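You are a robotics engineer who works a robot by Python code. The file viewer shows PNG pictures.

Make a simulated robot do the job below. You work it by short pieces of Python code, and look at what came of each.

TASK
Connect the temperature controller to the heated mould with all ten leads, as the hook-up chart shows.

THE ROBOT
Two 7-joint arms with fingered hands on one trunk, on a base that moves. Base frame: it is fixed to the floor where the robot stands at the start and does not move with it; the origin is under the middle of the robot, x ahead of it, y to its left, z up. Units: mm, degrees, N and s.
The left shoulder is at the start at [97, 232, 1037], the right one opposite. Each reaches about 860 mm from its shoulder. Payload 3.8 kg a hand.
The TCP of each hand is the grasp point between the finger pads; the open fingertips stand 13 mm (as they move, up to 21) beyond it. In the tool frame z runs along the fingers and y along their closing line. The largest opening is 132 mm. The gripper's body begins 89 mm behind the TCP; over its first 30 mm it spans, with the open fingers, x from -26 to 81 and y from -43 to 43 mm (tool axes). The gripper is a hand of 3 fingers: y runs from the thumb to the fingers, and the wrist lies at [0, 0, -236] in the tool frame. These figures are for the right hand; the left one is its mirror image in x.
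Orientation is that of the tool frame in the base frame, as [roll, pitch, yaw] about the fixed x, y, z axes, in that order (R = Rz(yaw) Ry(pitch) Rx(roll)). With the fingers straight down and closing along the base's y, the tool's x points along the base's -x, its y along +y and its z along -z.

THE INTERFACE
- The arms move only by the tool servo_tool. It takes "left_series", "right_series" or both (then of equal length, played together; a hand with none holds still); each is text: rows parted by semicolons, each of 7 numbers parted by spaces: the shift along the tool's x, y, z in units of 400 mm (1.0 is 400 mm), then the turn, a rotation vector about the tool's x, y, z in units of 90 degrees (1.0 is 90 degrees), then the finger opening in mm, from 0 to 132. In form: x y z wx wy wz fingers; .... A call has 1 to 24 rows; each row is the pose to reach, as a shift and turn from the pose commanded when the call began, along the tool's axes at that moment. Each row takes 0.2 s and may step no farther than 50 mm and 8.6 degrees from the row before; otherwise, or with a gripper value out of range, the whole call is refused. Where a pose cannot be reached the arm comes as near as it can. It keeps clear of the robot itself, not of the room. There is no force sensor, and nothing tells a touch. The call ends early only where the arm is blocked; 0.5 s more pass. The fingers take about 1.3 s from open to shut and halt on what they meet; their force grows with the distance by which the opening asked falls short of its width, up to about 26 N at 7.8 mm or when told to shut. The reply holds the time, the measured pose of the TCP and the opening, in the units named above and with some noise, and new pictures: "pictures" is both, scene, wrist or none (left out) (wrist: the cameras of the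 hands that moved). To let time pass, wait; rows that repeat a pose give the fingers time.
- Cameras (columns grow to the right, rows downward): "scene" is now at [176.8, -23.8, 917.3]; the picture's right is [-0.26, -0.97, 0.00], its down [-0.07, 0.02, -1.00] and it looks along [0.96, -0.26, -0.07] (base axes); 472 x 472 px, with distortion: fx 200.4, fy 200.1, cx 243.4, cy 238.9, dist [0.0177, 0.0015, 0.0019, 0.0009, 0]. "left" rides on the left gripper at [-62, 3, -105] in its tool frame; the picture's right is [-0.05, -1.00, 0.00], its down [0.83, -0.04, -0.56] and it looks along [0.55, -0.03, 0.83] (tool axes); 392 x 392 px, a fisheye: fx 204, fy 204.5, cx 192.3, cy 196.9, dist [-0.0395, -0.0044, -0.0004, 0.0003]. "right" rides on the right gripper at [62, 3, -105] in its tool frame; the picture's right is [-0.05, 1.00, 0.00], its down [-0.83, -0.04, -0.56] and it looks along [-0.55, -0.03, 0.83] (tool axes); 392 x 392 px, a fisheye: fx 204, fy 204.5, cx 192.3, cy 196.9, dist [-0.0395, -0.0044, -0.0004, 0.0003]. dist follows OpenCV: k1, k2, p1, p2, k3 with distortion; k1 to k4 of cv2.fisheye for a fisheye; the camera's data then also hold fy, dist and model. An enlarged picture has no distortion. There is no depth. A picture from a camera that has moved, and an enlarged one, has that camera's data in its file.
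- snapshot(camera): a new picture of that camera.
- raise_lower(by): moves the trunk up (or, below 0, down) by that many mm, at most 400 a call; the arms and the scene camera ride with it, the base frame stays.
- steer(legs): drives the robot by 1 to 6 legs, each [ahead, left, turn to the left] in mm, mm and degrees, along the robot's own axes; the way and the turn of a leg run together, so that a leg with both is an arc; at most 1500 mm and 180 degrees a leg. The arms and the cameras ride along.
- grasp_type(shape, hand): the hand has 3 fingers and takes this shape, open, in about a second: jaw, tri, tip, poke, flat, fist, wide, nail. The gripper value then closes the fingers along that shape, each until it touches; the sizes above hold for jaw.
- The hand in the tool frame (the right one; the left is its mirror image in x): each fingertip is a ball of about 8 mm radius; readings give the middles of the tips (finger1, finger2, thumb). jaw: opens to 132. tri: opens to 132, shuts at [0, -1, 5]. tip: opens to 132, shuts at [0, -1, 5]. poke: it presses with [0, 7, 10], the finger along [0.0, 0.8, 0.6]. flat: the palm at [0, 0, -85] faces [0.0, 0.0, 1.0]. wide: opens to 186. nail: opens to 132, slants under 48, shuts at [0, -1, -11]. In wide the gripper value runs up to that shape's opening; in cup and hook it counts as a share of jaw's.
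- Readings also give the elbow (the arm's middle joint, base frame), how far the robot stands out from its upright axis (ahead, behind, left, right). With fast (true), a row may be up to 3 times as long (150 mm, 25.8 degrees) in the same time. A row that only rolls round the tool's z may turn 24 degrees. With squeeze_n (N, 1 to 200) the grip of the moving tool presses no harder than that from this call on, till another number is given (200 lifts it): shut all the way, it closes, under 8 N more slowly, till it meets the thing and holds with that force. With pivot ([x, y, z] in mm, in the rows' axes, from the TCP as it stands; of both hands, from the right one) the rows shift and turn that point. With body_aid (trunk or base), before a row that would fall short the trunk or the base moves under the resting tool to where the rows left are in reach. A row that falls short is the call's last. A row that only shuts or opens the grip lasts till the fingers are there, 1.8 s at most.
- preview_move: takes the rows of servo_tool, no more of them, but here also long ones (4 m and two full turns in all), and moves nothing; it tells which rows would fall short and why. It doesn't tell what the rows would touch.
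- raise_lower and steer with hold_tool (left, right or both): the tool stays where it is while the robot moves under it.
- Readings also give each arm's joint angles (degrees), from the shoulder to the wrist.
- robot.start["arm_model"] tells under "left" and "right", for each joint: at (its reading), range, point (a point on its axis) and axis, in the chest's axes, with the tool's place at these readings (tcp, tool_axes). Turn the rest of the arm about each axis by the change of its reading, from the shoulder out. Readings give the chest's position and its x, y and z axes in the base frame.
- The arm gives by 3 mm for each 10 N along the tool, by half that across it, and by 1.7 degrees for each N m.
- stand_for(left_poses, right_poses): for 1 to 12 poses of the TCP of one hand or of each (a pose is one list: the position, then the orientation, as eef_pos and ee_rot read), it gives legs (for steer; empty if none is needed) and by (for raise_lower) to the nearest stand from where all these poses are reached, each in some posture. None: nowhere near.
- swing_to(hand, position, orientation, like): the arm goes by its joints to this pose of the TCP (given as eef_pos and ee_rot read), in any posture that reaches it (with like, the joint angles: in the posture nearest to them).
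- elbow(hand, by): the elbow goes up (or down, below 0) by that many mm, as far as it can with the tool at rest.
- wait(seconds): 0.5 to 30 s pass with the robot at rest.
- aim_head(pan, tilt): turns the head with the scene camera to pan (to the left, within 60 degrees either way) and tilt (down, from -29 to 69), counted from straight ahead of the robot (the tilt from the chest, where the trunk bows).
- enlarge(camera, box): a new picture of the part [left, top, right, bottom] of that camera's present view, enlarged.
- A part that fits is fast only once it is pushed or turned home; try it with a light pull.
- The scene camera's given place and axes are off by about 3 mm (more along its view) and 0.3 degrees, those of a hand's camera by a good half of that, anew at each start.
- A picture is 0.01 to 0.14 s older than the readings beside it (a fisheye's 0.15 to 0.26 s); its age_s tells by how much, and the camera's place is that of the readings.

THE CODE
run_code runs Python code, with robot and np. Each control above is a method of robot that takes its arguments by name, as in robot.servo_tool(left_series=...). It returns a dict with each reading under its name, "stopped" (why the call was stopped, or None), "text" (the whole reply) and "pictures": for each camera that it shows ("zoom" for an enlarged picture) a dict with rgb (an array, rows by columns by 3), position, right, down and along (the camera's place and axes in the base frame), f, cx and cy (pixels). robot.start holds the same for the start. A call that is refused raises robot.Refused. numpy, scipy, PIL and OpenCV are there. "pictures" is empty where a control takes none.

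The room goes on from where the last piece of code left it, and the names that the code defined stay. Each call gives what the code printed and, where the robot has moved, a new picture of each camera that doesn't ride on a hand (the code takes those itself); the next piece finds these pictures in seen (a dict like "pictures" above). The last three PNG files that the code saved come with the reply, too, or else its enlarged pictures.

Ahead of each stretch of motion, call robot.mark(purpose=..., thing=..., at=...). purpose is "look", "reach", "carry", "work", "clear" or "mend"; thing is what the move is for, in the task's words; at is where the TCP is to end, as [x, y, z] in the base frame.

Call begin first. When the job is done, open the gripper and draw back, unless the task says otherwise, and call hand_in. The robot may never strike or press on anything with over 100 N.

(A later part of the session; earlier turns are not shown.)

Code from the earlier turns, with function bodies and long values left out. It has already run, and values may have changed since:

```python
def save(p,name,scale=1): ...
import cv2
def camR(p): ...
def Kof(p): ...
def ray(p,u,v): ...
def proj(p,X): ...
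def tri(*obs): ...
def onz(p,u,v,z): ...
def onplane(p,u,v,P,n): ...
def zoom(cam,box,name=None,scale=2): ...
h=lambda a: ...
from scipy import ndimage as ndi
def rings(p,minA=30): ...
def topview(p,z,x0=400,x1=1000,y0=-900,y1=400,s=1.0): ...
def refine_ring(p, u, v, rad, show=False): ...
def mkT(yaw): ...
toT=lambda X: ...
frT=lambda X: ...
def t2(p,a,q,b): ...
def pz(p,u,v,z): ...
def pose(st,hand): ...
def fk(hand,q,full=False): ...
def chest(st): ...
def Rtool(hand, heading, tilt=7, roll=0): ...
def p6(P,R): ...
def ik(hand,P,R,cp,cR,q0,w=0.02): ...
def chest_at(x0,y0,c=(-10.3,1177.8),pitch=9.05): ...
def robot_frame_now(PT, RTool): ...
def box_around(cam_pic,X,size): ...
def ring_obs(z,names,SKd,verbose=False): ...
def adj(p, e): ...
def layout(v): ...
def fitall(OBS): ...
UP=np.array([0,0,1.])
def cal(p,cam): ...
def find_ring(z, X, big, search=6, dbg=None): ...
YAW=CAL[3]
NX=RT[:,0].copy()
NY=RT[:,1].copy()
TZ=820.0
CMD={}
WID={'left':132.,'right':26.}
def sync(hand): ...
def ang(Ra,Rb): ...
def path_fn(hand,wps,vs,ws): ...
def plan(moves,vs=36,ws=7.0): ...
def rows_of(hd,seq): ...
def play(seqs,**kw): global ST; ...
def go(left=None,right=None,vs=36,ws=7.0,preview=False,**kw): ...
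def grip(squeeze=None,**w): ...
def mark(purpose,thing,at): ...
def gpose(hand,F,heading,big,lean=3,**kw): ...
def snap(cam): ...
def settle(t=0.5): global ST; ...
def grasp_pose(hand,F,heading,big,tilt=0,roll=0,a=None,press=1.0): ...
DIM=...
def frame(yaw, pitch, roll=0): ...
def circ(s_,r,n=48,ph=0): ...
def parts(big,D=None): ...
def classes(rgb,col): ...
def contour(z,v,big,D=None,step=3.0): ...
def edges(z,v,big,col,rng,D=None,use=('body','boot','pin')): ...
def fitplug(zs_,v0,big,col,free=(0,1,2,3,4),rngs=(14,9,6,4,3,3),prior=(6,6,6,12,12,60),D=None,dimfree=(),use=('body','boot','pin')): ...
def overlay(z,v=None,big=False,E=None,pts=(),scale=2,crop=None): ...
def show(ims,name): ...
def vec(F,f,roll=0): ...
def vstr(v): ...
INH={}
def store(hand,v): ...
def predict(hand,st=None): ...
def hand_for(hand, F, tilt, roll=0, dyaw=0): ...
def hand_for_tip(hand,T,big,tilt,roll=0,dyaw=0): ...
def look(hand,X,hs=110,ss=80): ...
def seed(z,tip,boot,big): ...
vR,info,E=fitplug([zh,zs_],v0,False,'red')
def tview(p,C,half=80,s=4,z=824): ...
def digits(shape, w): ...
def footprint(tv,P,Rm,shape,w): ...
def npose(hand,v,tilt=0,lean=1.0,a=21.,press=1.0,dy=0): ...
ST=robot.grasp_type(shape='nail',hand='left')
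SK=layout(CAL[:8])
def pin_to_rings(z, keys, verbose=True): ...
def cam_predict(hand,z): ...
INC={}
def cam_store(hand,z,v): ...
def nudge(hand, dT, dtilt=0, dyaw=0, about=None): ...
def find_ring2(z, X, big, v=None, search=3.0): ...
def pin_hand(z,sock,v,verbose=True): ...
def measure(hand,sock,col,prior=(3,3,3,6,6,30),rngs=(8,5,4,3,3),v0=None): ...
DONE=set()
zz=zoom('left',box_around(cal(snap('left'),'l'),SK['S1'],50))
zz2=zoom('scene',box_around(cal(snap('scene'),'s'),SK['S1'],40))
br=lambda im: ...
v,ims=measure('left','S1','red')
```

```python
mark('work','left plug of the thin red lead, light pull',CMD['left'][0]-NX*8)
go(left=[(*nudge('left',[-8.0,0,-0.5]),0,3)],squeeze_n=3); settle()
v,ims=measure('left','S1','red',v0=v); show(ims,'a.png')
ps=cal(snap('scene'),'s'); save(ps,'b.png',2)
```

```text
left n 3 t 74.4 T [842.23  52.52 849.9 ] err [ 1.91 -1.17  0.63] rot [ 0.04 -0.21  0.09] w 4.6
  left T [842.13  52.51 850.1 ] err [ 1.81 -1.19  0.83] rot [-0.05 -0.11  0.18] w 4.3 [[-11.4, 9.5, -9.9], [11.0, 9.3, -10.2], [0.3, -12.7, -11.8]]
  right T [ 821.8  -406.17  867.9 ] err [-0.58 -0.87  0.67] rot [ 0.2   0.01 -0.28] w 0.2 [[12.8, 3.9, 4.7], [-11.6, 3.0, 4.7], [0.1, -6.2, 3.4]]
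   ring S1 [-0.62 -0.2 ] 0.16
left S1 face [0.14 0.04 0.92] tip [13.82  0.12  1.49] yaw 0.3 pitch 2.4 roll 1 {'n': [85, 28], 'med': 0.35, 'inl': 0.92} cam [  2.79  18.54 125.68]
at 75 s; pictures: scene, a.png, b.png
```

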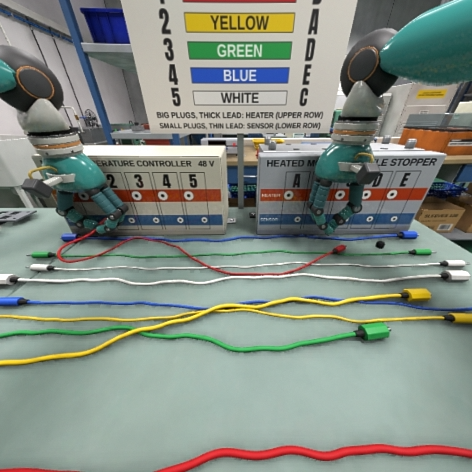

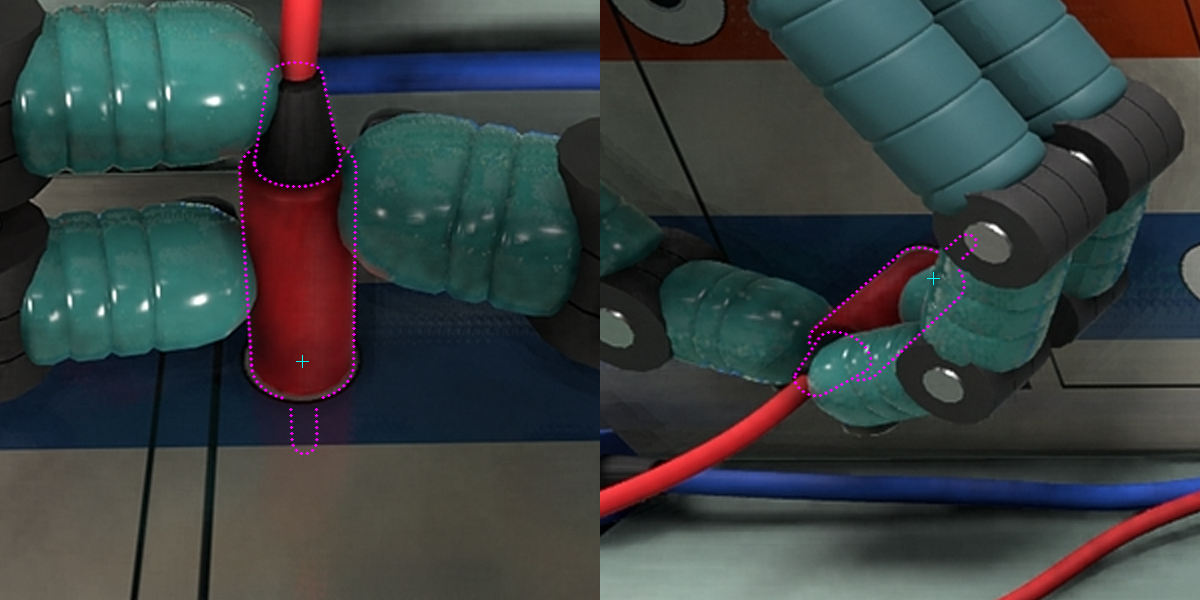

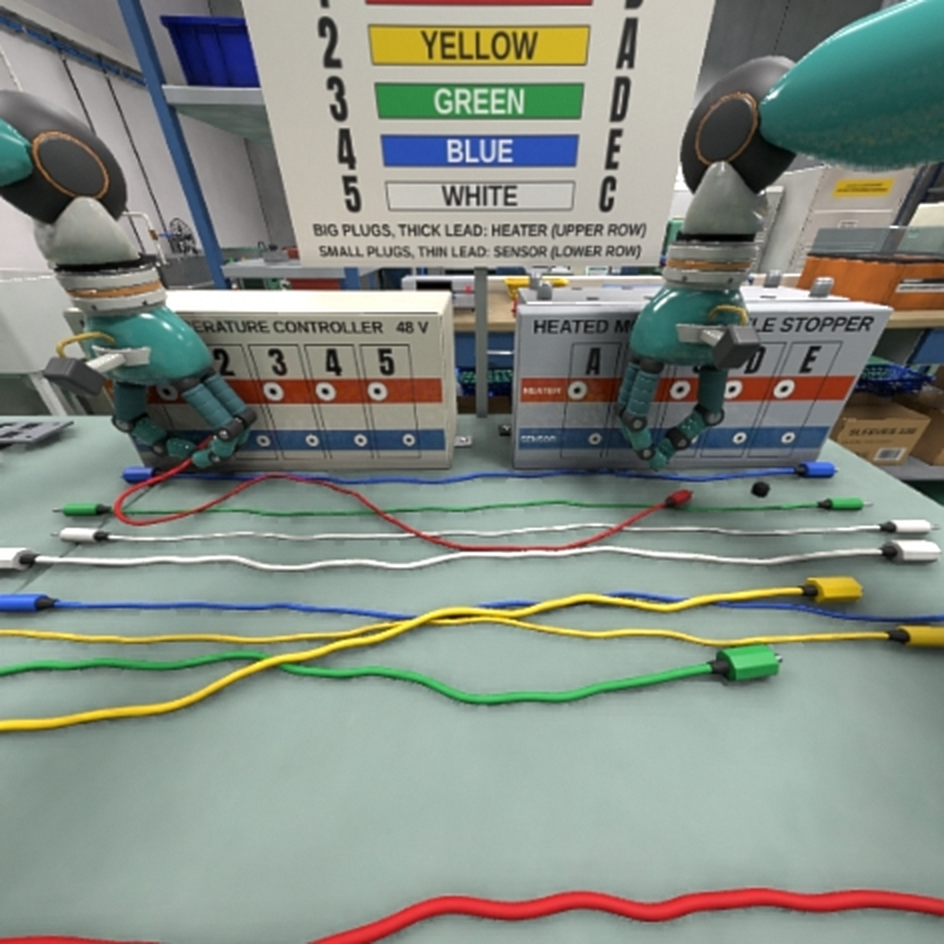

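```python
DONE.add('S1')
zh,zs_=look('right',vR[:3],130,110)
vR,info,E=fitplug([zh,zs_],vR,False,'red',rngs=(20,14,9,6,4,3)); print(vstr(vR),info)
def jpose(hand,v,a=16.,tilt=0,lean=0,press=2.0,dy=0):
    Rg=Rtool(hand,v[3],tilt,lean if hand=='right' else -lean); f=frame(v[3],0)[:,0]
    P=v[:3]-f*a-Rg@np.array([0,dy,8.])
    tips=np.array([[12,14,14.5],[-12,14,14.5],[0,-16,14.5]])@Rg.T
    P[2]=TZ-tips[:,2].min()-press
    return P,Rg
PgR,RgR=jpose('right',vR); print(toT(PgR))
zw=cal(zoom('right',box_around(cal(snap('right'),'r'),vR[:3],200)),'r')
pl=cal(snap('left'),'l')
show([footprint(tview(zw,PgR,60,5,822),PgR,RgR,'jaw',20),footprint(tview(zs_,PgR,60,5,822),PgR,RgR,'jaw',20)],'a.png')
```

```text
F [ 805.52 -438.32  826.91] yaw -52.9 pitch -8.5 roll 0 {'n': [139, 56], 'med': 0.28, 'inl': 0.86}
[ 795.87 -425.56  832.5 ]
at 75 s; pictures: a.png
```

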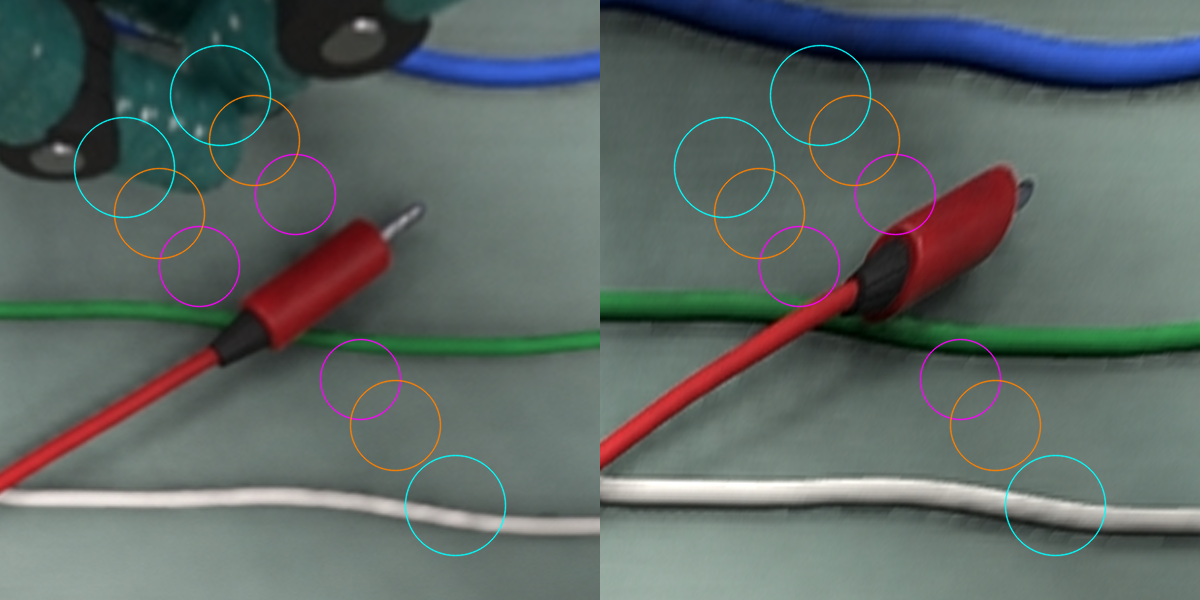

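```python
PgR,RgR=jpose('right',vR,a=21.5,press=1.0); print(toT(PgR))
mark('clear','left plug of the thin red lead',frT([790,140,930]))
grip(left=21)
PL,RL=CMD['left']
mark('reach','right plug of the thin red lead',PgR)
go(left=[(PL+frT([-8,0,32]),RL,21),(frT([785,110,925]),Rtool('left',YAW+55,0,0),24),(frT([780,150,935]),Rtool('left',YAW+90,0,0),24)],
   right=[(PgR+frT([4,4,30]),RgR,20,12),(PgR+[0,0,14],RgR,20,8)])
settle()
zh,zs_=look('right',vR[:3]-frame(*vR[3:6])[:,0]*12,130,80)
vR2,info,E=fitplug([zh,zs_],vR,False,'red'); print(vstr(vR2),info)
P,Rm=pose(ST,'right'); print((vR2[:3]-P)@Rm)
show([overlay(zh,vR2,crop=640),overlay(zs_,vR2,crop=640)],'a.png')
save(snap('left'),'b.png',2)
```

```text
[ 792.55 -421.17  833.5 ]
left n 1 t 75.9 T [839.75  52.78 848.4 ] err [-0.58 -0.91 -0.87] rot [ 0.06 -0.01  0.09] w 19.9
left n 22 t 80.7 T [780.   148.06 935.2 ] err [-0.   -1.94  0.2 ] rot [0.1  0.   0.17] w 22.7
right n 22 t 80.7 T [ 793.19 -422.74  846.8 ] err [ 0.64 -1.56 -0.7 ] rot [ 0.04 -0.22 -0.13] w 17.7
  left T [779.9  148.04 935.2 ] err [-0.1  -1.96  0.2 ] rot [-0.    0.   -0.03] w 22.7 [[-12.3, 20.8, -10.1], [11.8, 19.5, -11.4], [0.5, -20.9, -12.2]]
  right T [ 793.23 -422.93  846.8 ] err [ 0.67 -1.76 -0.7 ] rot [ 0.04 -0.22 -0.13] w 17.7 [[11.7, 18.2, 5.4], [-11.5, 17.2, 6.7], [0.1, -19.0, 3.4]]
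F [ 806.75 -437.85  825.54] yaw -52.4 pitch -8.3 roll 0 {'n': [119, 62], 'med': 0.48, 'inl': 0.88}
[-20.01   1.76  21.3 ]
at 81 s; pictures: scene, a.png, b.png
```

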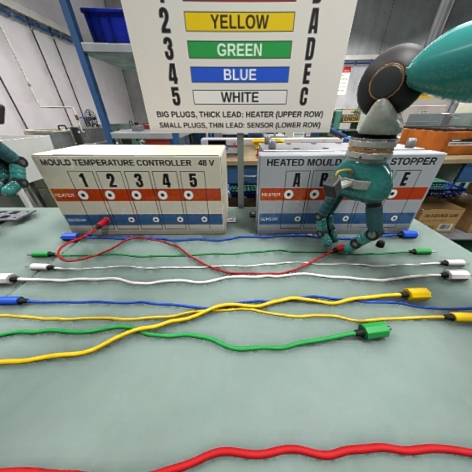

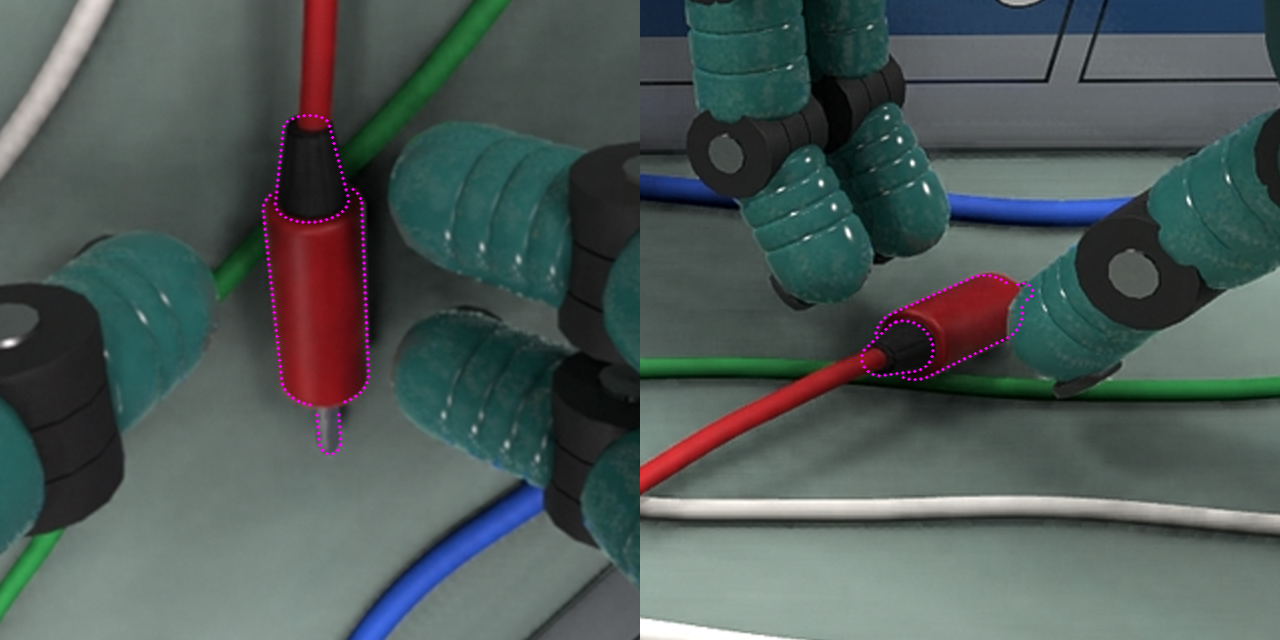

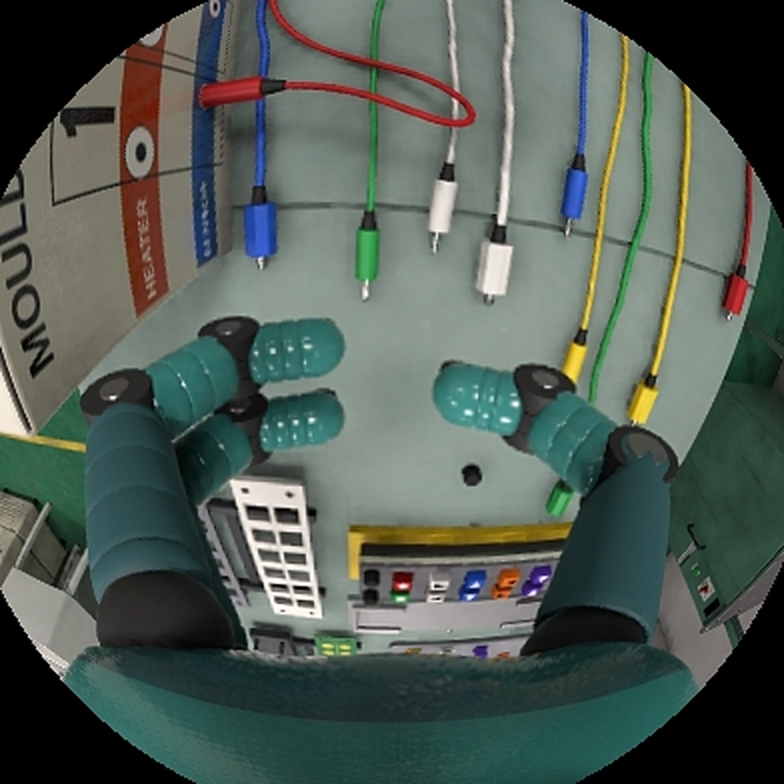

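```python
P,Rm=CMD['right']
go(right=[(P+Rm@[1.3,2.0,0]+[0,0,-13.5],Rm,20,7)])
grip(squeeze=5,right=0); settle()
zh,zs_=look('right',vR[:3]-frame(*vR[3:6])[:,0]*12,130,80)
v,info,E=fitplug([zh,zs_],vR2,False,'red'); print(vstr(v),info); store('right',v); cam_store('right',zh,v)
ims=[overlay(zh,v,crop=600),overlay(zs_,v,crop=600)]
mark('carry','right plug of the thin red lead',SK['SB']-NX*40)
go(right=[(CMD['right'][0]+[0,0,22],Rm,0,8)]); settle()
vp=predict('right'); zh,zs_=look('right',vp[:3]-frame(*vR[3:6])[:,0]*12,130,80)
v,info,E=fitplug([zh,zs_],cam_predict('right',zh),False,'red'); print(vstr(v),info); store('right',v); cam_store('right',zh,v)
show(ims,'a.png'); show([overlay(zh,v,crop=600),overlay(zs_,v,crop=600)],'b.png')
```

```text
right n 2 t 82.1 T [ 793.35 -420.27  834.3 ] err [-0.01 -1.34  0.3 ] rot [-0.04 -0.28 -0.13] w 18.4
right n 1 t 82.8 T [ 793.21 -418.36  834.8 ] err [-0.15  0.57  0.8 ] rot [ 0.04 -0.22 -0.23] w 4.0
  left T [779.61 147.99 935.3 ] err [-0.39 -2.01  0.3 ] rot [-0.    0.   -0.03] w 22.7 [[-12.3, 20.8, -10.1], [11.8, 19.5, -11.4], [0.5, -20.9, -12.2]]
  right T [ 793.04 -419.11  833.5 ] err [-0.32 -0.18 -0.5 ] rot [ 0.   -0.   -0.23] w 5.7 [[12.4, 10.4, 4.5], [-11.9, 10.5, 5.7], [-0.1, -13.6, 4.7]]
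F [ 806.73 -440.2   824.39] yaw -59.6 pitch -5.9 roll 0 {'n': [84, 26], 'med': 0.33, 'inl': 0.76}
right in hand F [-25.08  -1.7    9.11] axis [-0.99 -0.11  0.1 ]
right n 3 t 85.3 T [ 793.4  -418.84  855.3 ] err [ 0.04  0.09 -0.7 ] rot [ 0.1  -0.3  -0.23] w 5.7
  left T [780.   148.06 935.4 ] err [-0.   -1.94  0.4 ] rot [-0.    0.   -0.03] w 22.7 [[-12.3, 20.8, -10.1], [11.8, 19.5, -11.4], [0.5, -20.9, -12.2]]
  right T [ 793.65 -419.1   855.2 ] err [ 0.29 -0.17 -0.8 ] rot [ 0.1  -0.3  -0.13] w 5.7 [[12.4, 10.4, 4.5], [-11.9, 10.5, 5.7], [-0.1, -13.6, 4.7]]
F [ 806.17 -441.33  845.48] yaw -59.3 pitch -6.9 roll 0 {'n': [97, 40], 'med': 0.29, 'inl': 0.93}
right in hand F [-25.28  -3.42   9.75] axis [-0.99 -0.11  0.12]
at 86 s; pictures: scene, a.png, b.png
```

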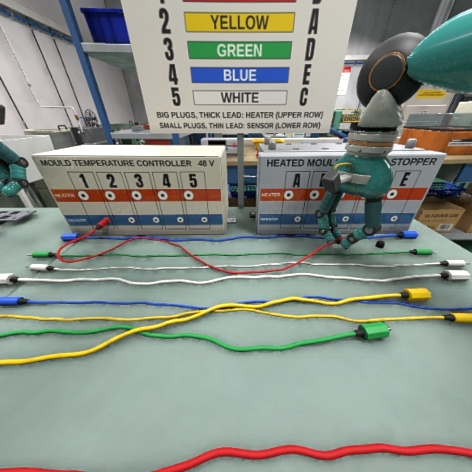

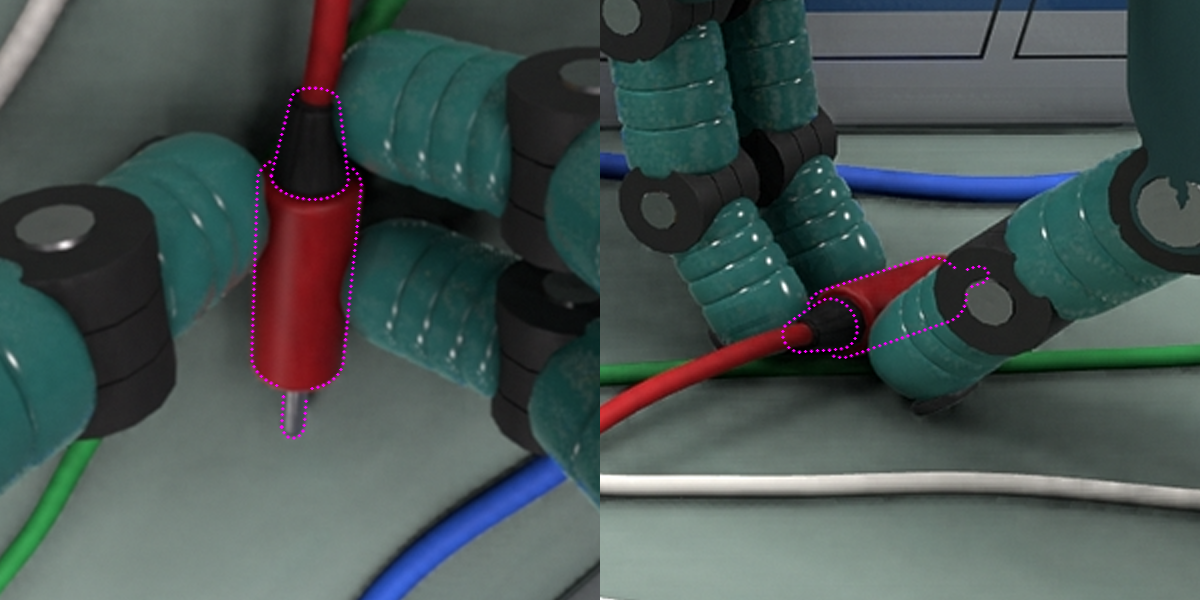

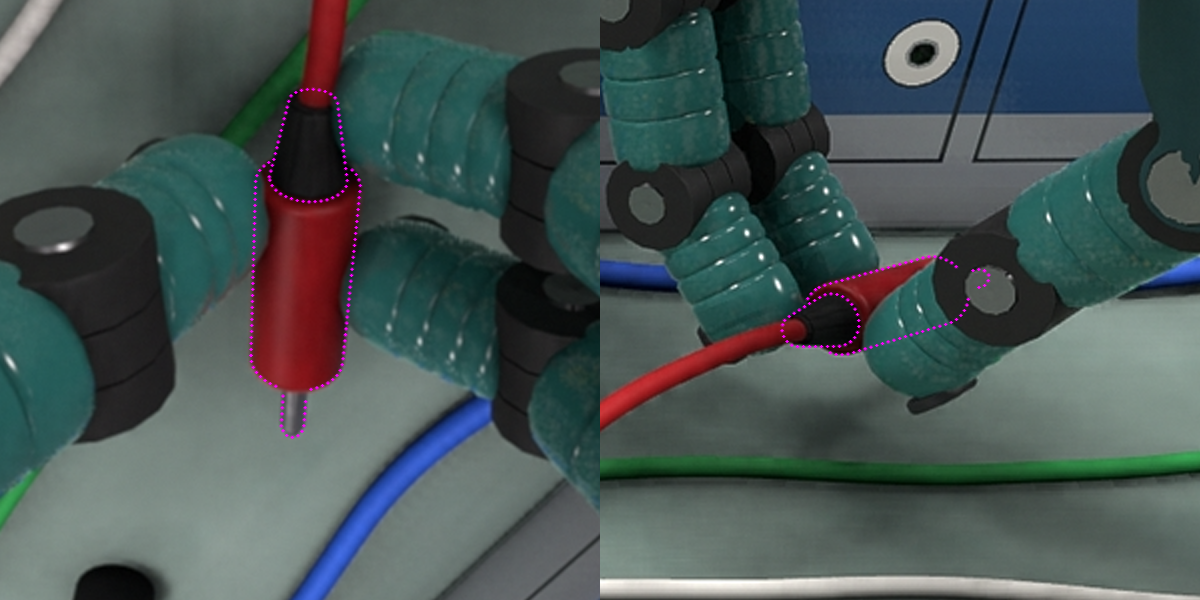

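```python
def level_tilt(hand):
    f=Rtool(hand,YAW,0)@INH[hand][1][:,0]; return -np.degrees(np.arcsin(f[2]))
tl=level_tilt('right'); print(tl)
Pp,Rp_=hand_for_tip('right',SK['SB']-NX*5,False,tl); print(toT(Pp))
mark('carry','right plug of the thin red lead',Pp)
go(right=[(Pp+frT([-14,-3,0]),mkT(-12)@Rp_,0),(Pp,Rp_,0,12)]); settle()
v,ims=measure('right','SB','red'); show(ims,'a.png')
```

```text
7.004250516179552
[ 819.89 -408.37  866.74]
right n 10 t 88.3 T [ 820.77 -409.51  866.3 ] err [ 0.89 -1.14 -0.44] rot [ 0.1   0.02 -0.02] w 5.7
  left T [779.9  148.04 935.3 ] err [-0.1  -1.96  0.3 ] rot [-0.    0.   -0.03] w 22.7 [[-12.3, 20.8, -10.1], [11.8, 19.5, -11.4], [0.5, -20.9, -12.2]]
  right T [ 820.73 -409.82  866.1 ] err [ 0.84 -1.45 -0.64] rot [ 0.1   0.02 -0.12] w 5.7 [[12.4, 10.4, 4.5], [-11.9, 10.5, 5.7], [-0.1, -13.6, 4.7]]
   ring SB [0.88 0.89] 0.94
right SB face [-19.96  -1.35   0.1 ] tip [-6.26 -1.4  -0.  ] yaw -0.2 pitch -0.4 roll 1 {'n': [84, 29], 'med': 0.24, 'inl': 0.89} cam [ -2.49   8.74 142.17]
at 89 s; pictures: scene, a.png
```

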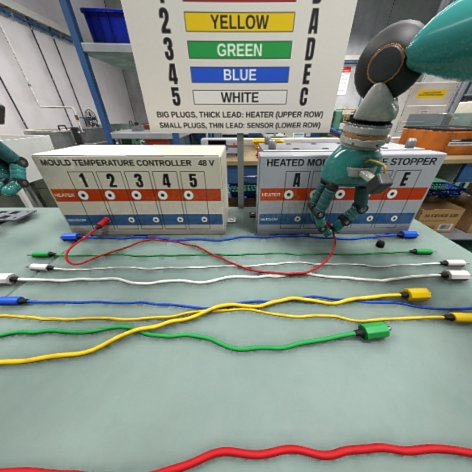

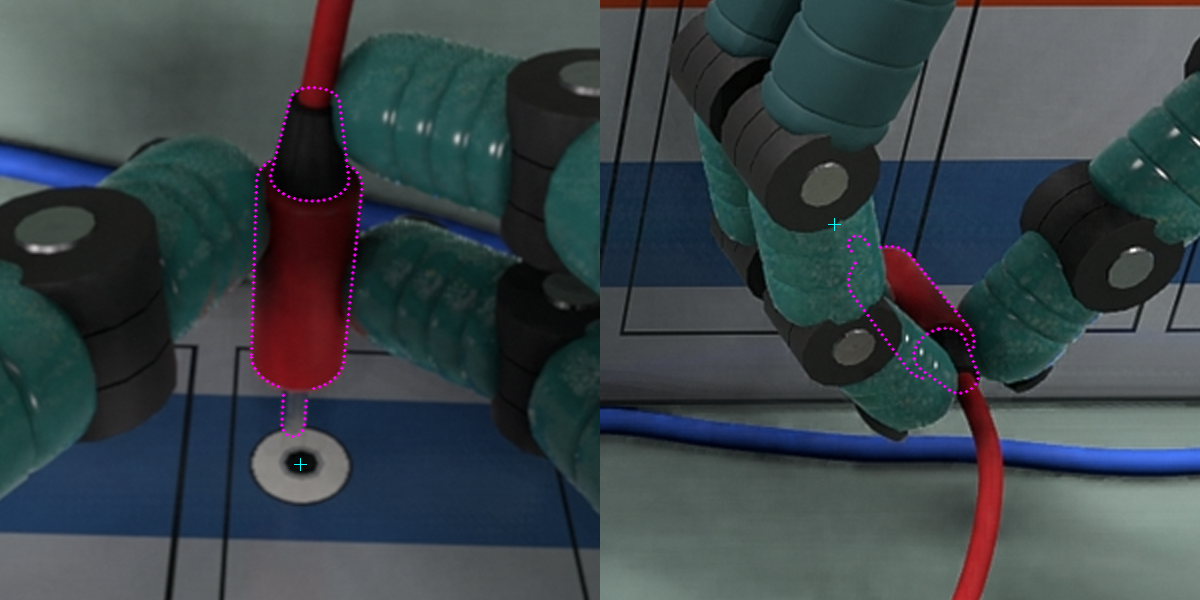

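```python
def slide_in(vs_,depth=None):
    # vs_: hand -> (socket, measured plug pose); line the tip up before the mouth, then run in along the axis
    mv={}
    for hd,(sock,v) in vs_.items():
        big=sock[0]=='H'; f=frame(*v[3:6])[:,0]; tip=toT(v[:3]+f*DIM[big]['pl']-SK[sock]); face=toT(v[:3]-SK[sock])
        stop=depth if depth is not None else -5.5
        d1=np.array([max(-2.0-tip[0],0),-tip[1],-tip[2]]); d2=np.array([stop-face[0],-(tip[1]+face[1])/2,-(tip[2]+face[2])/2])
        mv[hd]=[(*nudge(hd,d1),0,4),(*nudge(hd,d2),0,4)]
    return go(**mv)
mark('work','right plug of the thin red lead into sensor socket B',CMD['right'][0]+NX*20)
slide_in({'right':('SB',v)}); settle()
v,ims=measure('right','SB','red'); show(ims,'a.png')
```

```text
right n 4 t 89.9 T [ 831.31 -408.21  865.8 ] err [-3.04 -1.22 -0.9 ] rot [ 0.08  0.21 -0.13] w 5.6
  left T [779.7 148.  935.4] err [-0.3 -2.   0.4] rot [-0.    0.   -0.03] w 22.7 [[-12.3, 20.8, -10.1], [11.8, 19.5, -11.4], [0.5, -20.9, -12.2]]
  right T [ 832.47 -408.4   865.6 ] err [-1.88 -1.41 -1.1 ] rot [ 0.19  0.13 -0.11] w 5.6 [[12.4, 10.4, 4.5], [-11.9, 10.5, 5.7], [-0.1, -13.6, 4.7]]
   ring SB [-0.61 -0.21] 0.71
right SB face [-8.13  0.1   0.32] tip [5.56 0.04 0.75] yaw -0.3 pitch 1.8 roll 1 {'n': [86, 26], 'med': 0.34, 'inl': 0.96} cam [ -2.39   9.07 140.91]
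at 90 s; pictures: scene, a.png
```

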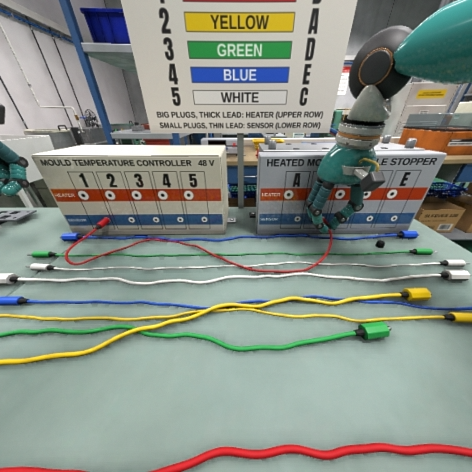

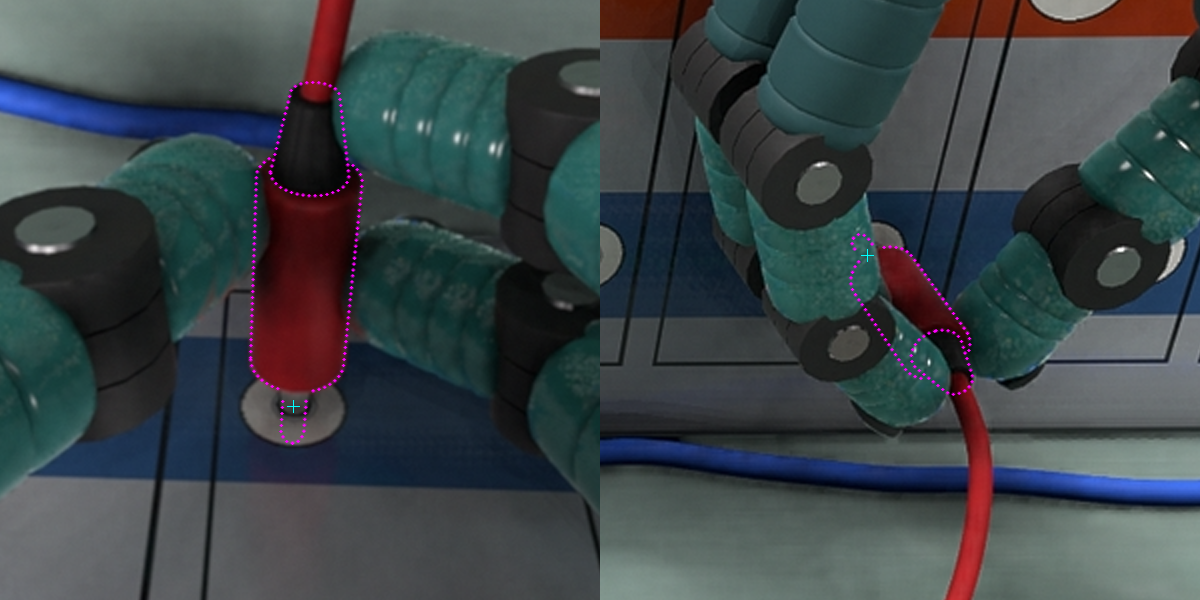

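```python
go(right=[(*nudge('right',[10.5,0,0.3]),0,2.2)],squeeze_n=200); settle()
v,ims=measure('right','SB','red'); show(ims,'a.png')
```

```text
right n 5 t 91.8 T [ 839.84 -407.58  865.2 ] err [-5.01 -0.59 -1.8 ] rot [ 0.06  0.41 -0.33] w 5.0
  left T [778.04 148.21 935.9 ] err [-1.96 -1.79  0.9 ] rot [-0.    0.   -0.03] w 22.7 [[-12.3, 20.8, -10.1], [11.8, 19.5, -11.4], [0.5, -20.9, -12.2]]
  right T [ 839.84 -407.58  865.3 ] err [-5.01 -0.59 -1.7 ] rot [ 0.06  0.41 -0.33] w 5.0 [[12.4, 10.4, 4.5], [-12.4, 10.3, 5.5], [0.4, -11.7, 4.1]]
   ring SB [-1.31  0.14] 0.51
right SB face [-0.6   0.11  0.52] tip [13.1  -0.    0.81] yaw -0.5 pitch 1.2 roll 1 {'n': [75, 23], 'med': 0.4, 'inl': 0.85} cam [ -2.15   8.89 140.51]
at 92 s; pictures: scene, a.png
```

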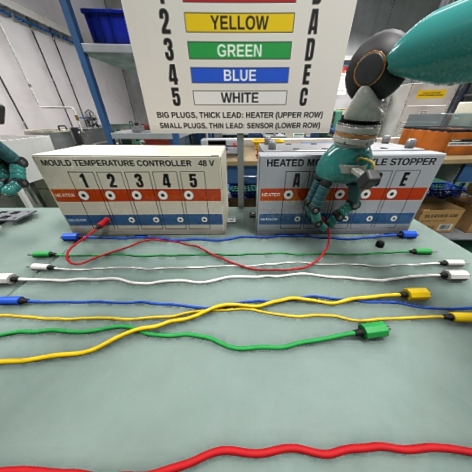

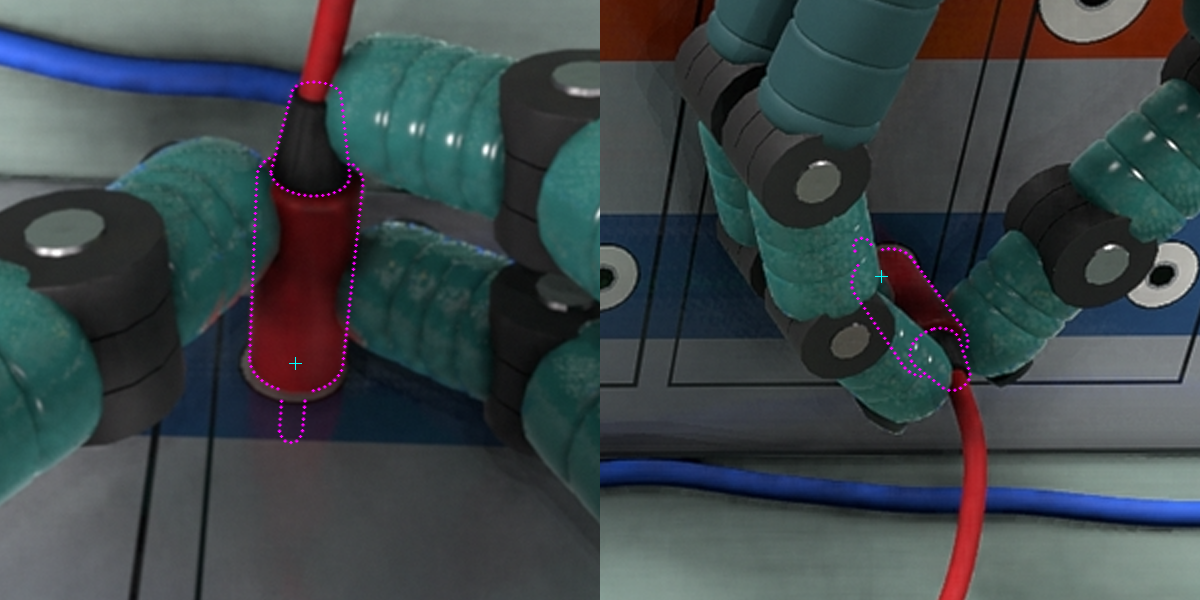

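```python
go(right=[(*nudge('right',[1.6,0,0]),0,1.6)])
mark('work','right plug of the thin red lead, light pull',CMD['right'][0]-NX*9)
go(right=[(*nudge('right',[-9.0,0,0]),0,3)],squeeze_n=3); settle()
v,ims=measure('right','SB','red',v0=v); show(ims,'a.png')
pl=cal(snap('left'),'l')
def find_on_table(p,cam,XT,heading,big,col,size=70,rngs=(22,14,9,6,4,3)):
    F=frT([XT[0],XT[1],TZ+(8.4 if big else 5.8)]); v0=np.r_[F,YAW+heading,0,0]
    z=cal(zoom(cam,box_around(p,F-frame(v0[3],0)[:,0]*12,size)),cam)
    v,info,E=fitplug([z],v0,big,col,free=(0,1,3),rngs=rngs,prior=(12,12,6,20,12,60)); print(col,vstr(v),info); return v,z
vg,zg=find_on_table(pl,'left',(796,159),90,False,'green',90)
ps=cal(snap('scene'),'s'); vgr,zgr=find_on_table(ps,'scene',(799,-609),-90,False,'green',50)
show([overlay(zg,vg,crop=600),overlay(zgr,vgr,crop=600)],'b.png')
```

```text
right n 1 t 92.7 T [ 840.38 -407.78  864.6 ] err [-6.07 -0.79 -2.4 ] rot [ 0.04  0.51 -0.33] w 5.0
right n 3 t 93.8 T [ 839.73 -409.22  867.  ] err [ 2.28 -2.23  0.  ] rot [ 0.22 -0.17 -0.21] w 2.9
  left T [779.16 148.21 935.1 ] err [-0.84 -1.79  0.1 ] rot [ 0.    0.1  -0.03] w 22.7 [[-12.3, 20.8, -10.1], [11.8, 19.5, -11.4], [0.5, -20.9, -12.2]]
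  right T [ 839.63 -409.24  866.9 ] err [ 2.18 -2.25 -0.1 ] rot [ 0.32 -0.16 -0.2 ] w 3.6 [[11.9, 10.0, 6.0], [-11.7, 9.6, 5.8], [-0.1, -13.1, 5.5]]
   ring SB [-1.93  0.58] 0.19
right SB face [0.13 0.28 1.21] tip [13.81  0.32  1.8 ] yaw 0.2 pitch 2.5 roll 1 {'n': [84, 25], 'med': 0.36, 'inl': 0.86} cam [ -2.22   9.44 141.41]
green F [789.52 154.85 825.8 ] yaw 90.1 pitch 0.0 roll 0 {'n': [153], 'med': 0.45, 'inl': 0.89}
green F [ 789.15 -606.52  825.8 ] yaw -91.3 pitch 0.0 roll 0 {'n': [73], 'med': 0.53, 'inl': 0.89}
at 94 s; pictures: scene, a.png, b.png
```

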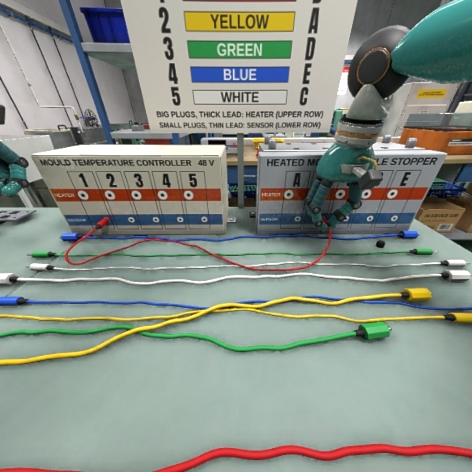

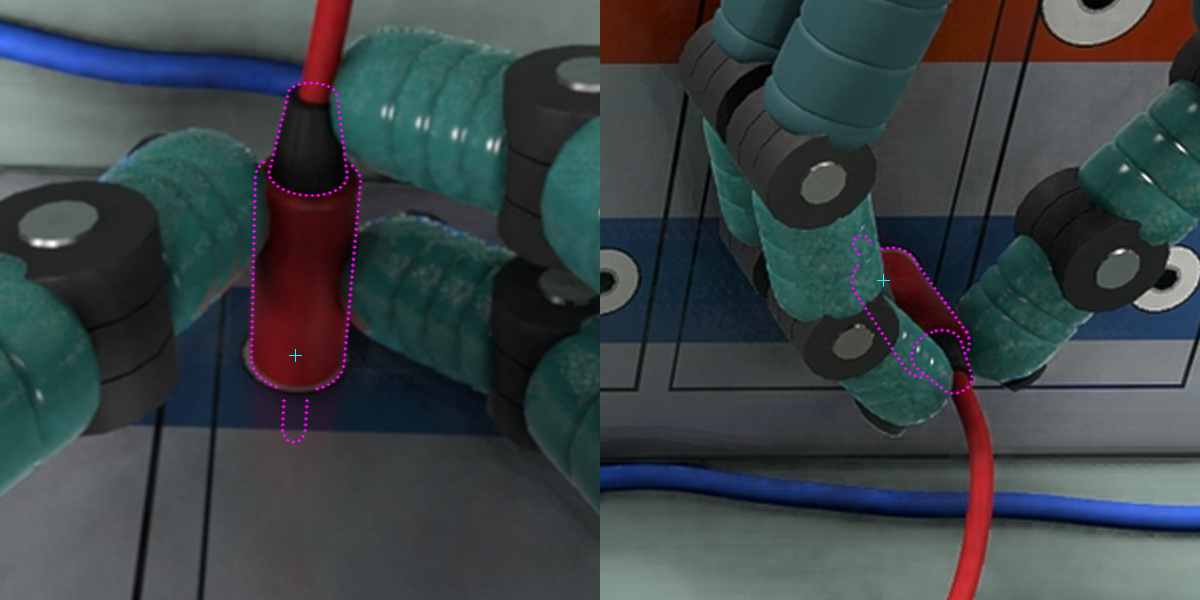

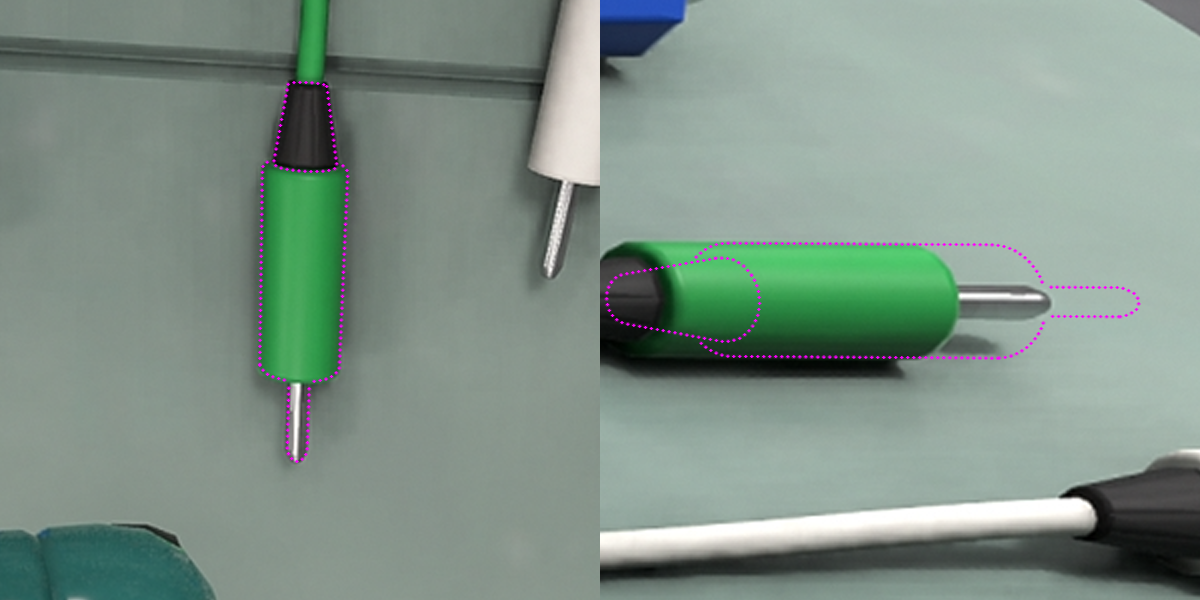

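```python
DONE.add('SB')
def coarse(z,v0,big,col,dxy=16,dyaw=16):
    cl=classes(z['rgb'],col); B=cv2.GaussianBlur(cl['body'].astype(np.float32),(0,0),2); K=cv2.GaussianBlur((cl['boot']&~cl['finger']).astype(np.float32),(0,0),2)
    r=DIM[big]['r']; inb=np.array([[s_,l,0] for s_ in(-3,-9,-15,-21,-25) for l in(-0.6*r,0,0.6*r)])+[0,0,0.3*r]
    outb=np.array([[s_,l*(r+3.5),0] for s_ in(-3,-10,-18,-25) for l in(-1,1)]+[[7,l,0] for l in(-0.7*r,0.7*r)]); bt=np.array([[s_,0,1] for s_ in(-33,-35,-36.5)])
    g_=np.arange(-dxy,dxy+.1,1.0); O=np.array([[a,b,0] for a in g_ for b in g_]); best=(-9,None)
    for dy_ in np.arange(-dyaw,dyaw+.1,4):
        Rp=frame(v0[3]+dy_,v0[4]); 
        def S(M,pts):
            uv=proj(z,(v0[:3]+O[:,None]+(pts@Rp.T)[None]).reshape(-1,3)); return ndi.map_coordinates(M,[uv[:,1],uv[:,0]],order=1).reshape(len(O),-1).mean(1)
        sc=S(B,inb)-0.7*S(B,outb)+0.7*S(K,bt)-0.002*np.linalg.norm(O,axis=1); k=sc.argmax()
        if sc[k]>best[0]: best=(sc[k],np.r_[v0[:3]+O[k],v0[3]+dy_,v0[4:]])
    return best[1],best[0]
def find_on_table(p,cam,XT,heading,big,col,size=70,dxy=14):
    F=frT([XT[0],XT[1],TZ+(8.4 if big else 5.8)]); v0=np.r_[F,YAW+heading,0,0]
    z=cal(zoom(cam,box_around(p,F-frame(v0[3],0)[:,0]*14,size)),cam)
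    v0,sc=coarse(z,v0,big,col,dxy)
    v,info,E=fitplug([z],v0,big,col,free=(0,1,3),rngs=(12,8,5,3,3),prior=(6,6,6,12,12,60)); print(col,vstr(v),info,round(float(sc),2)); return v,z
vgr,zgr=find_on_table(ps,'scene',(789,-600),-90,False,'green',70)
PgR,RgR=jpose('right',vgr,a=15.5); PgL,RgL=jpose('left',vg,a=15.5)
mark('clear','right plug of the thin red lead',CMD['right'][0]+[0,0,35])
grip(right=20)
PR,RR=CMD['right']
mark('reach','plugs of the thin green lead',PgR)
go(right=[(PR+frT([-8,0,32]),RR,20),(frT([795,-500,915]),Rtool('right',YAW-45,2),21),(PgR+[0,0,55],RgR,21)],
   left=[(frT([762,142,925]),RgL,24)])
ST=robot.grasp_type(shape='jaw',hand='left'); WID['left']=132.
print(toT(pose(ST,'left')[0]-CMD['left'][0]))
pr=cal(snap('right'),'r'); save(pr,'a.png',2)
vgr,zgr=find_on_table(pr,'right',toT(vgr[:3]),vgr[3]-YAW,False,'green',90,6)
PgR,RgR=jpose('right',vgr,a=15.5)
show([footprint(tview(pr,PgR,60,5),PgR,RgR,'jaw',20),footprint(tview(pl,PgL,60,5),PgL,RgL,'jaw',20)],'b.png')
```

```text
green F [ 788.88 -597.01  825.8 ] yaw -92.4 pitch 0.0 roll 0 {'n': [138], 'med': 0.58, 'inl': 0.9} 1.48
right n 1 t 95.2 T [ 836.55 -407.97  865.4 ] err [-0.89 -0.98 -1.6 ] rot [ 0.1   0.01 -0.22] w 21.8
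left n 22 t 100.2 T [760.83 140.01 925.7 ] err [-1.17 -1.99  0.7 ] rot [-0.    0.   -0.12] w 22.7
right n 22 t 100.2 T [ 788.72 -583.11  885.4 ] err [-0.81 -1.58 -2.1 ] rot [ 0.1  -0.   -0.14] w 21.8
[-1.06 -2.07  0.6 ]
green F [ 790.62 -597.08  825.8 ] yaw -91.8 pitch 0.0 roll 0 {'n': [193], 'med': 0.33, 'inl': 0.91} 1.7
at 101 s; pictures: scene, a.png, b.png
```

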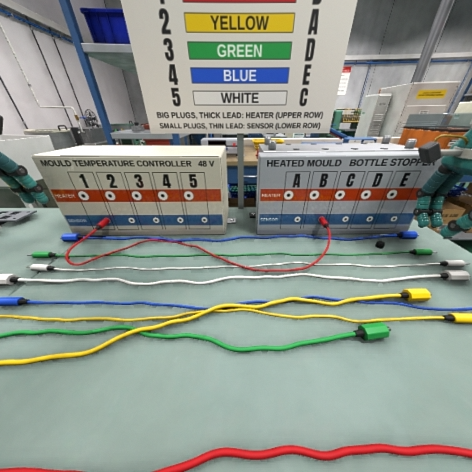

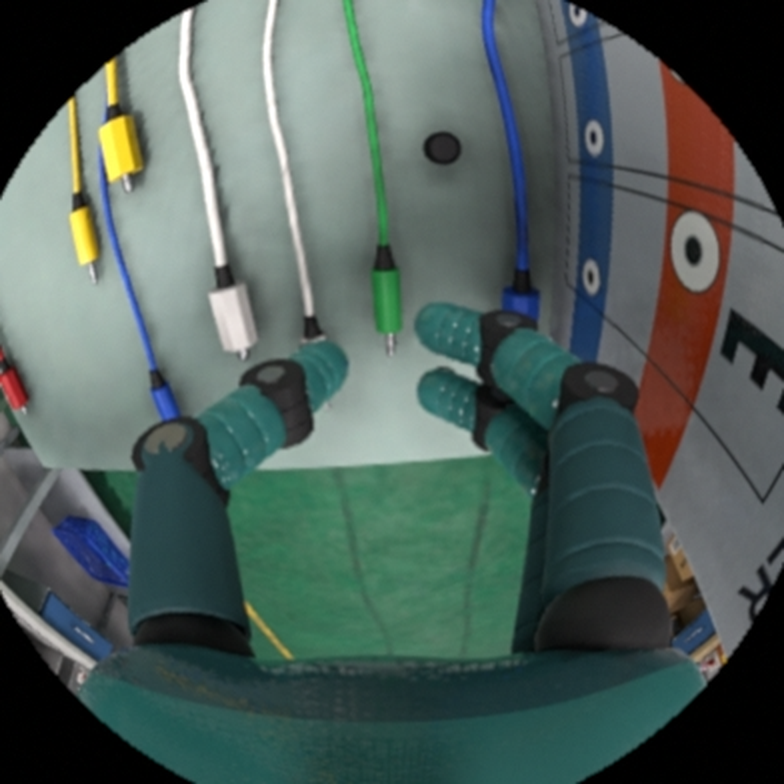

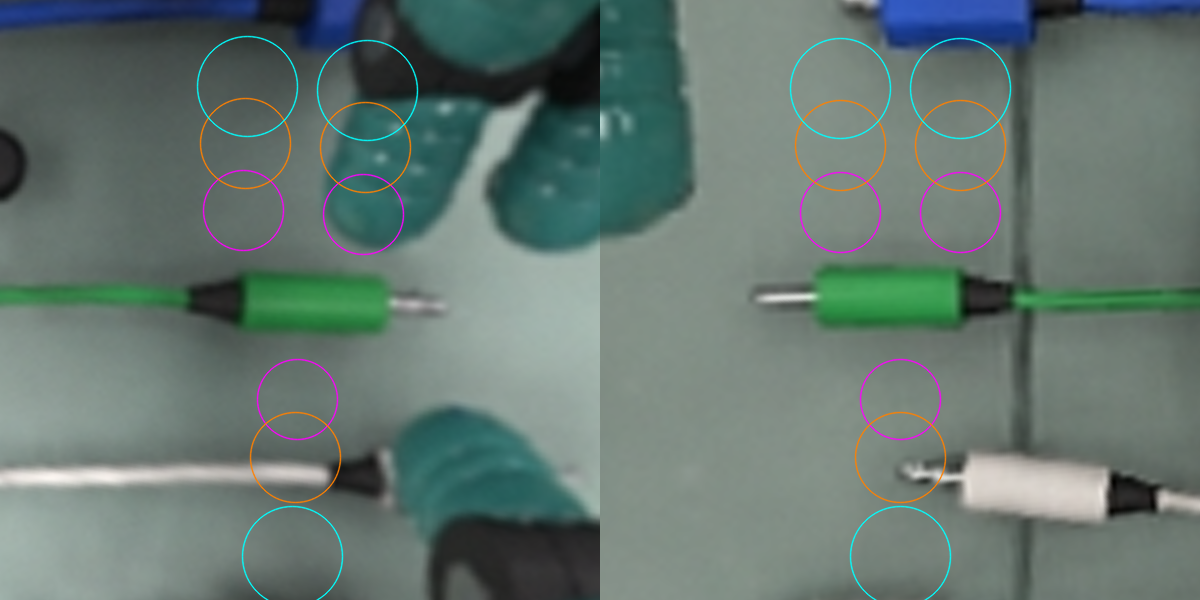

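```python
for hd in ('left','right'):
    p=snap(hd); P,Rm=pose(ST,hd); print(hd,(p['position']-P)@Rm, (Rm.T@camR(p)).T.round(3).tolist())
def rebase(hand,k=0.6):
    P,Rm=pose(ST,hand); CMD[hand]=(CMD[hand][0]+k*(P-CMD[hand][0]),CMD[hand][1])
rebase('left',0.9); rebase('right',0.7)
mark('reach','plugs of the thin green lead',PgL)
go(left=[(PgL+frT([-14,0,60]),RgL,24,12),(PgL+[0,0,16],RgL,20,14)],right=[(PgR+[0,0,16],RgR,20)]); settle()
for hd in ('left','right'):
    p=snap(hd); P,Rm=pose(ST,hd); print(hd,(p['position']-P)@Rm)
def pre(hand,v,big,col):
    p=cal(snap(hand),hand); z=cal(zoom(hand,box_around(p,v[:3]-frame(v[3],0)[:,0]*12,130)),hand)
    v2,info,E=fitplug([z],v,big,col,free=(0,1,3),rngs=(14,9,5,3,3)); P,Rm=pose(ST,hand)
    print(hand,vstr(v2),info,'in tool',(v2[:3]-P)@Rm); return v2,z
vg,zl=pre('left',vg,False,'green'); vgr,zr_=pre('right',vgr,False,'green')
show([overlay(zl,vg,crop=640),overlay(zr_,vgr,crop=640)],'a.png')
```

```text
left [ -60.15    4.02 -104.4 ] [[-0.054, -0.999, -0.0], [0.832, -0.045, -0.553], [0.552, -0.03, 0.833]]
right [  60.82    2.65 -104.5 ] [[-0.05, 0.999, -0.002], [-0.831, -0.042, -0.555], [-0.554, -0.026, 0.832]]
left n 9 t 103.4 T [788.68 138.86 846.5 ] err [-0.86 -0.49 -2.  ] rot [-0.    0.1  -0.12] w 25.9
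right n 9 t 103.4 T [ 791.74 -581.85  846.6 ] err [ 0.63 -0.26 -1.9 ] rot [ 0.2   0.09 -0.12] w 21.8
  left T [788.56 138.94 846.8 ] err [-0.98 -0.41 -1.7 ] rot [-0.    0.   -0.12] w 23.2 [[-12.0, 16.1, 5.0], [11.7, 16.9, 5.1], [0.4, -20.3, 3.1]]
  right T [ 791.74 -581.85  846.8 ] err [ 0.63 -0.26 -1.7 ] rot [ 0.2   0.09 -0.22] w 21.8 [[12.3, 18.5, 5.3], [-12.2, 18.3, 5.8], [-0.8, -18.3, 3.7]]
left [ -61.3     4.43 -105.2 ]
right [  63.      3.97 -106.99]
left F [789.9  154.43 825.8 ] yaw 90.0 pitch 0.0 roll 0 {'n': [146], 'med': 0.43, 'inl': 0.81} in tool [15.49  1.33 21.  ]
right F [ 791.7  -595.93  825.8 ] yaw -91.6 pitch 0.0 roll 0 {'n': [144], 'med': 0.35, 'inl': 0.83} in tool [-14.14   0.5   20.95]
at 104 s; pictures: scene, a.png
```

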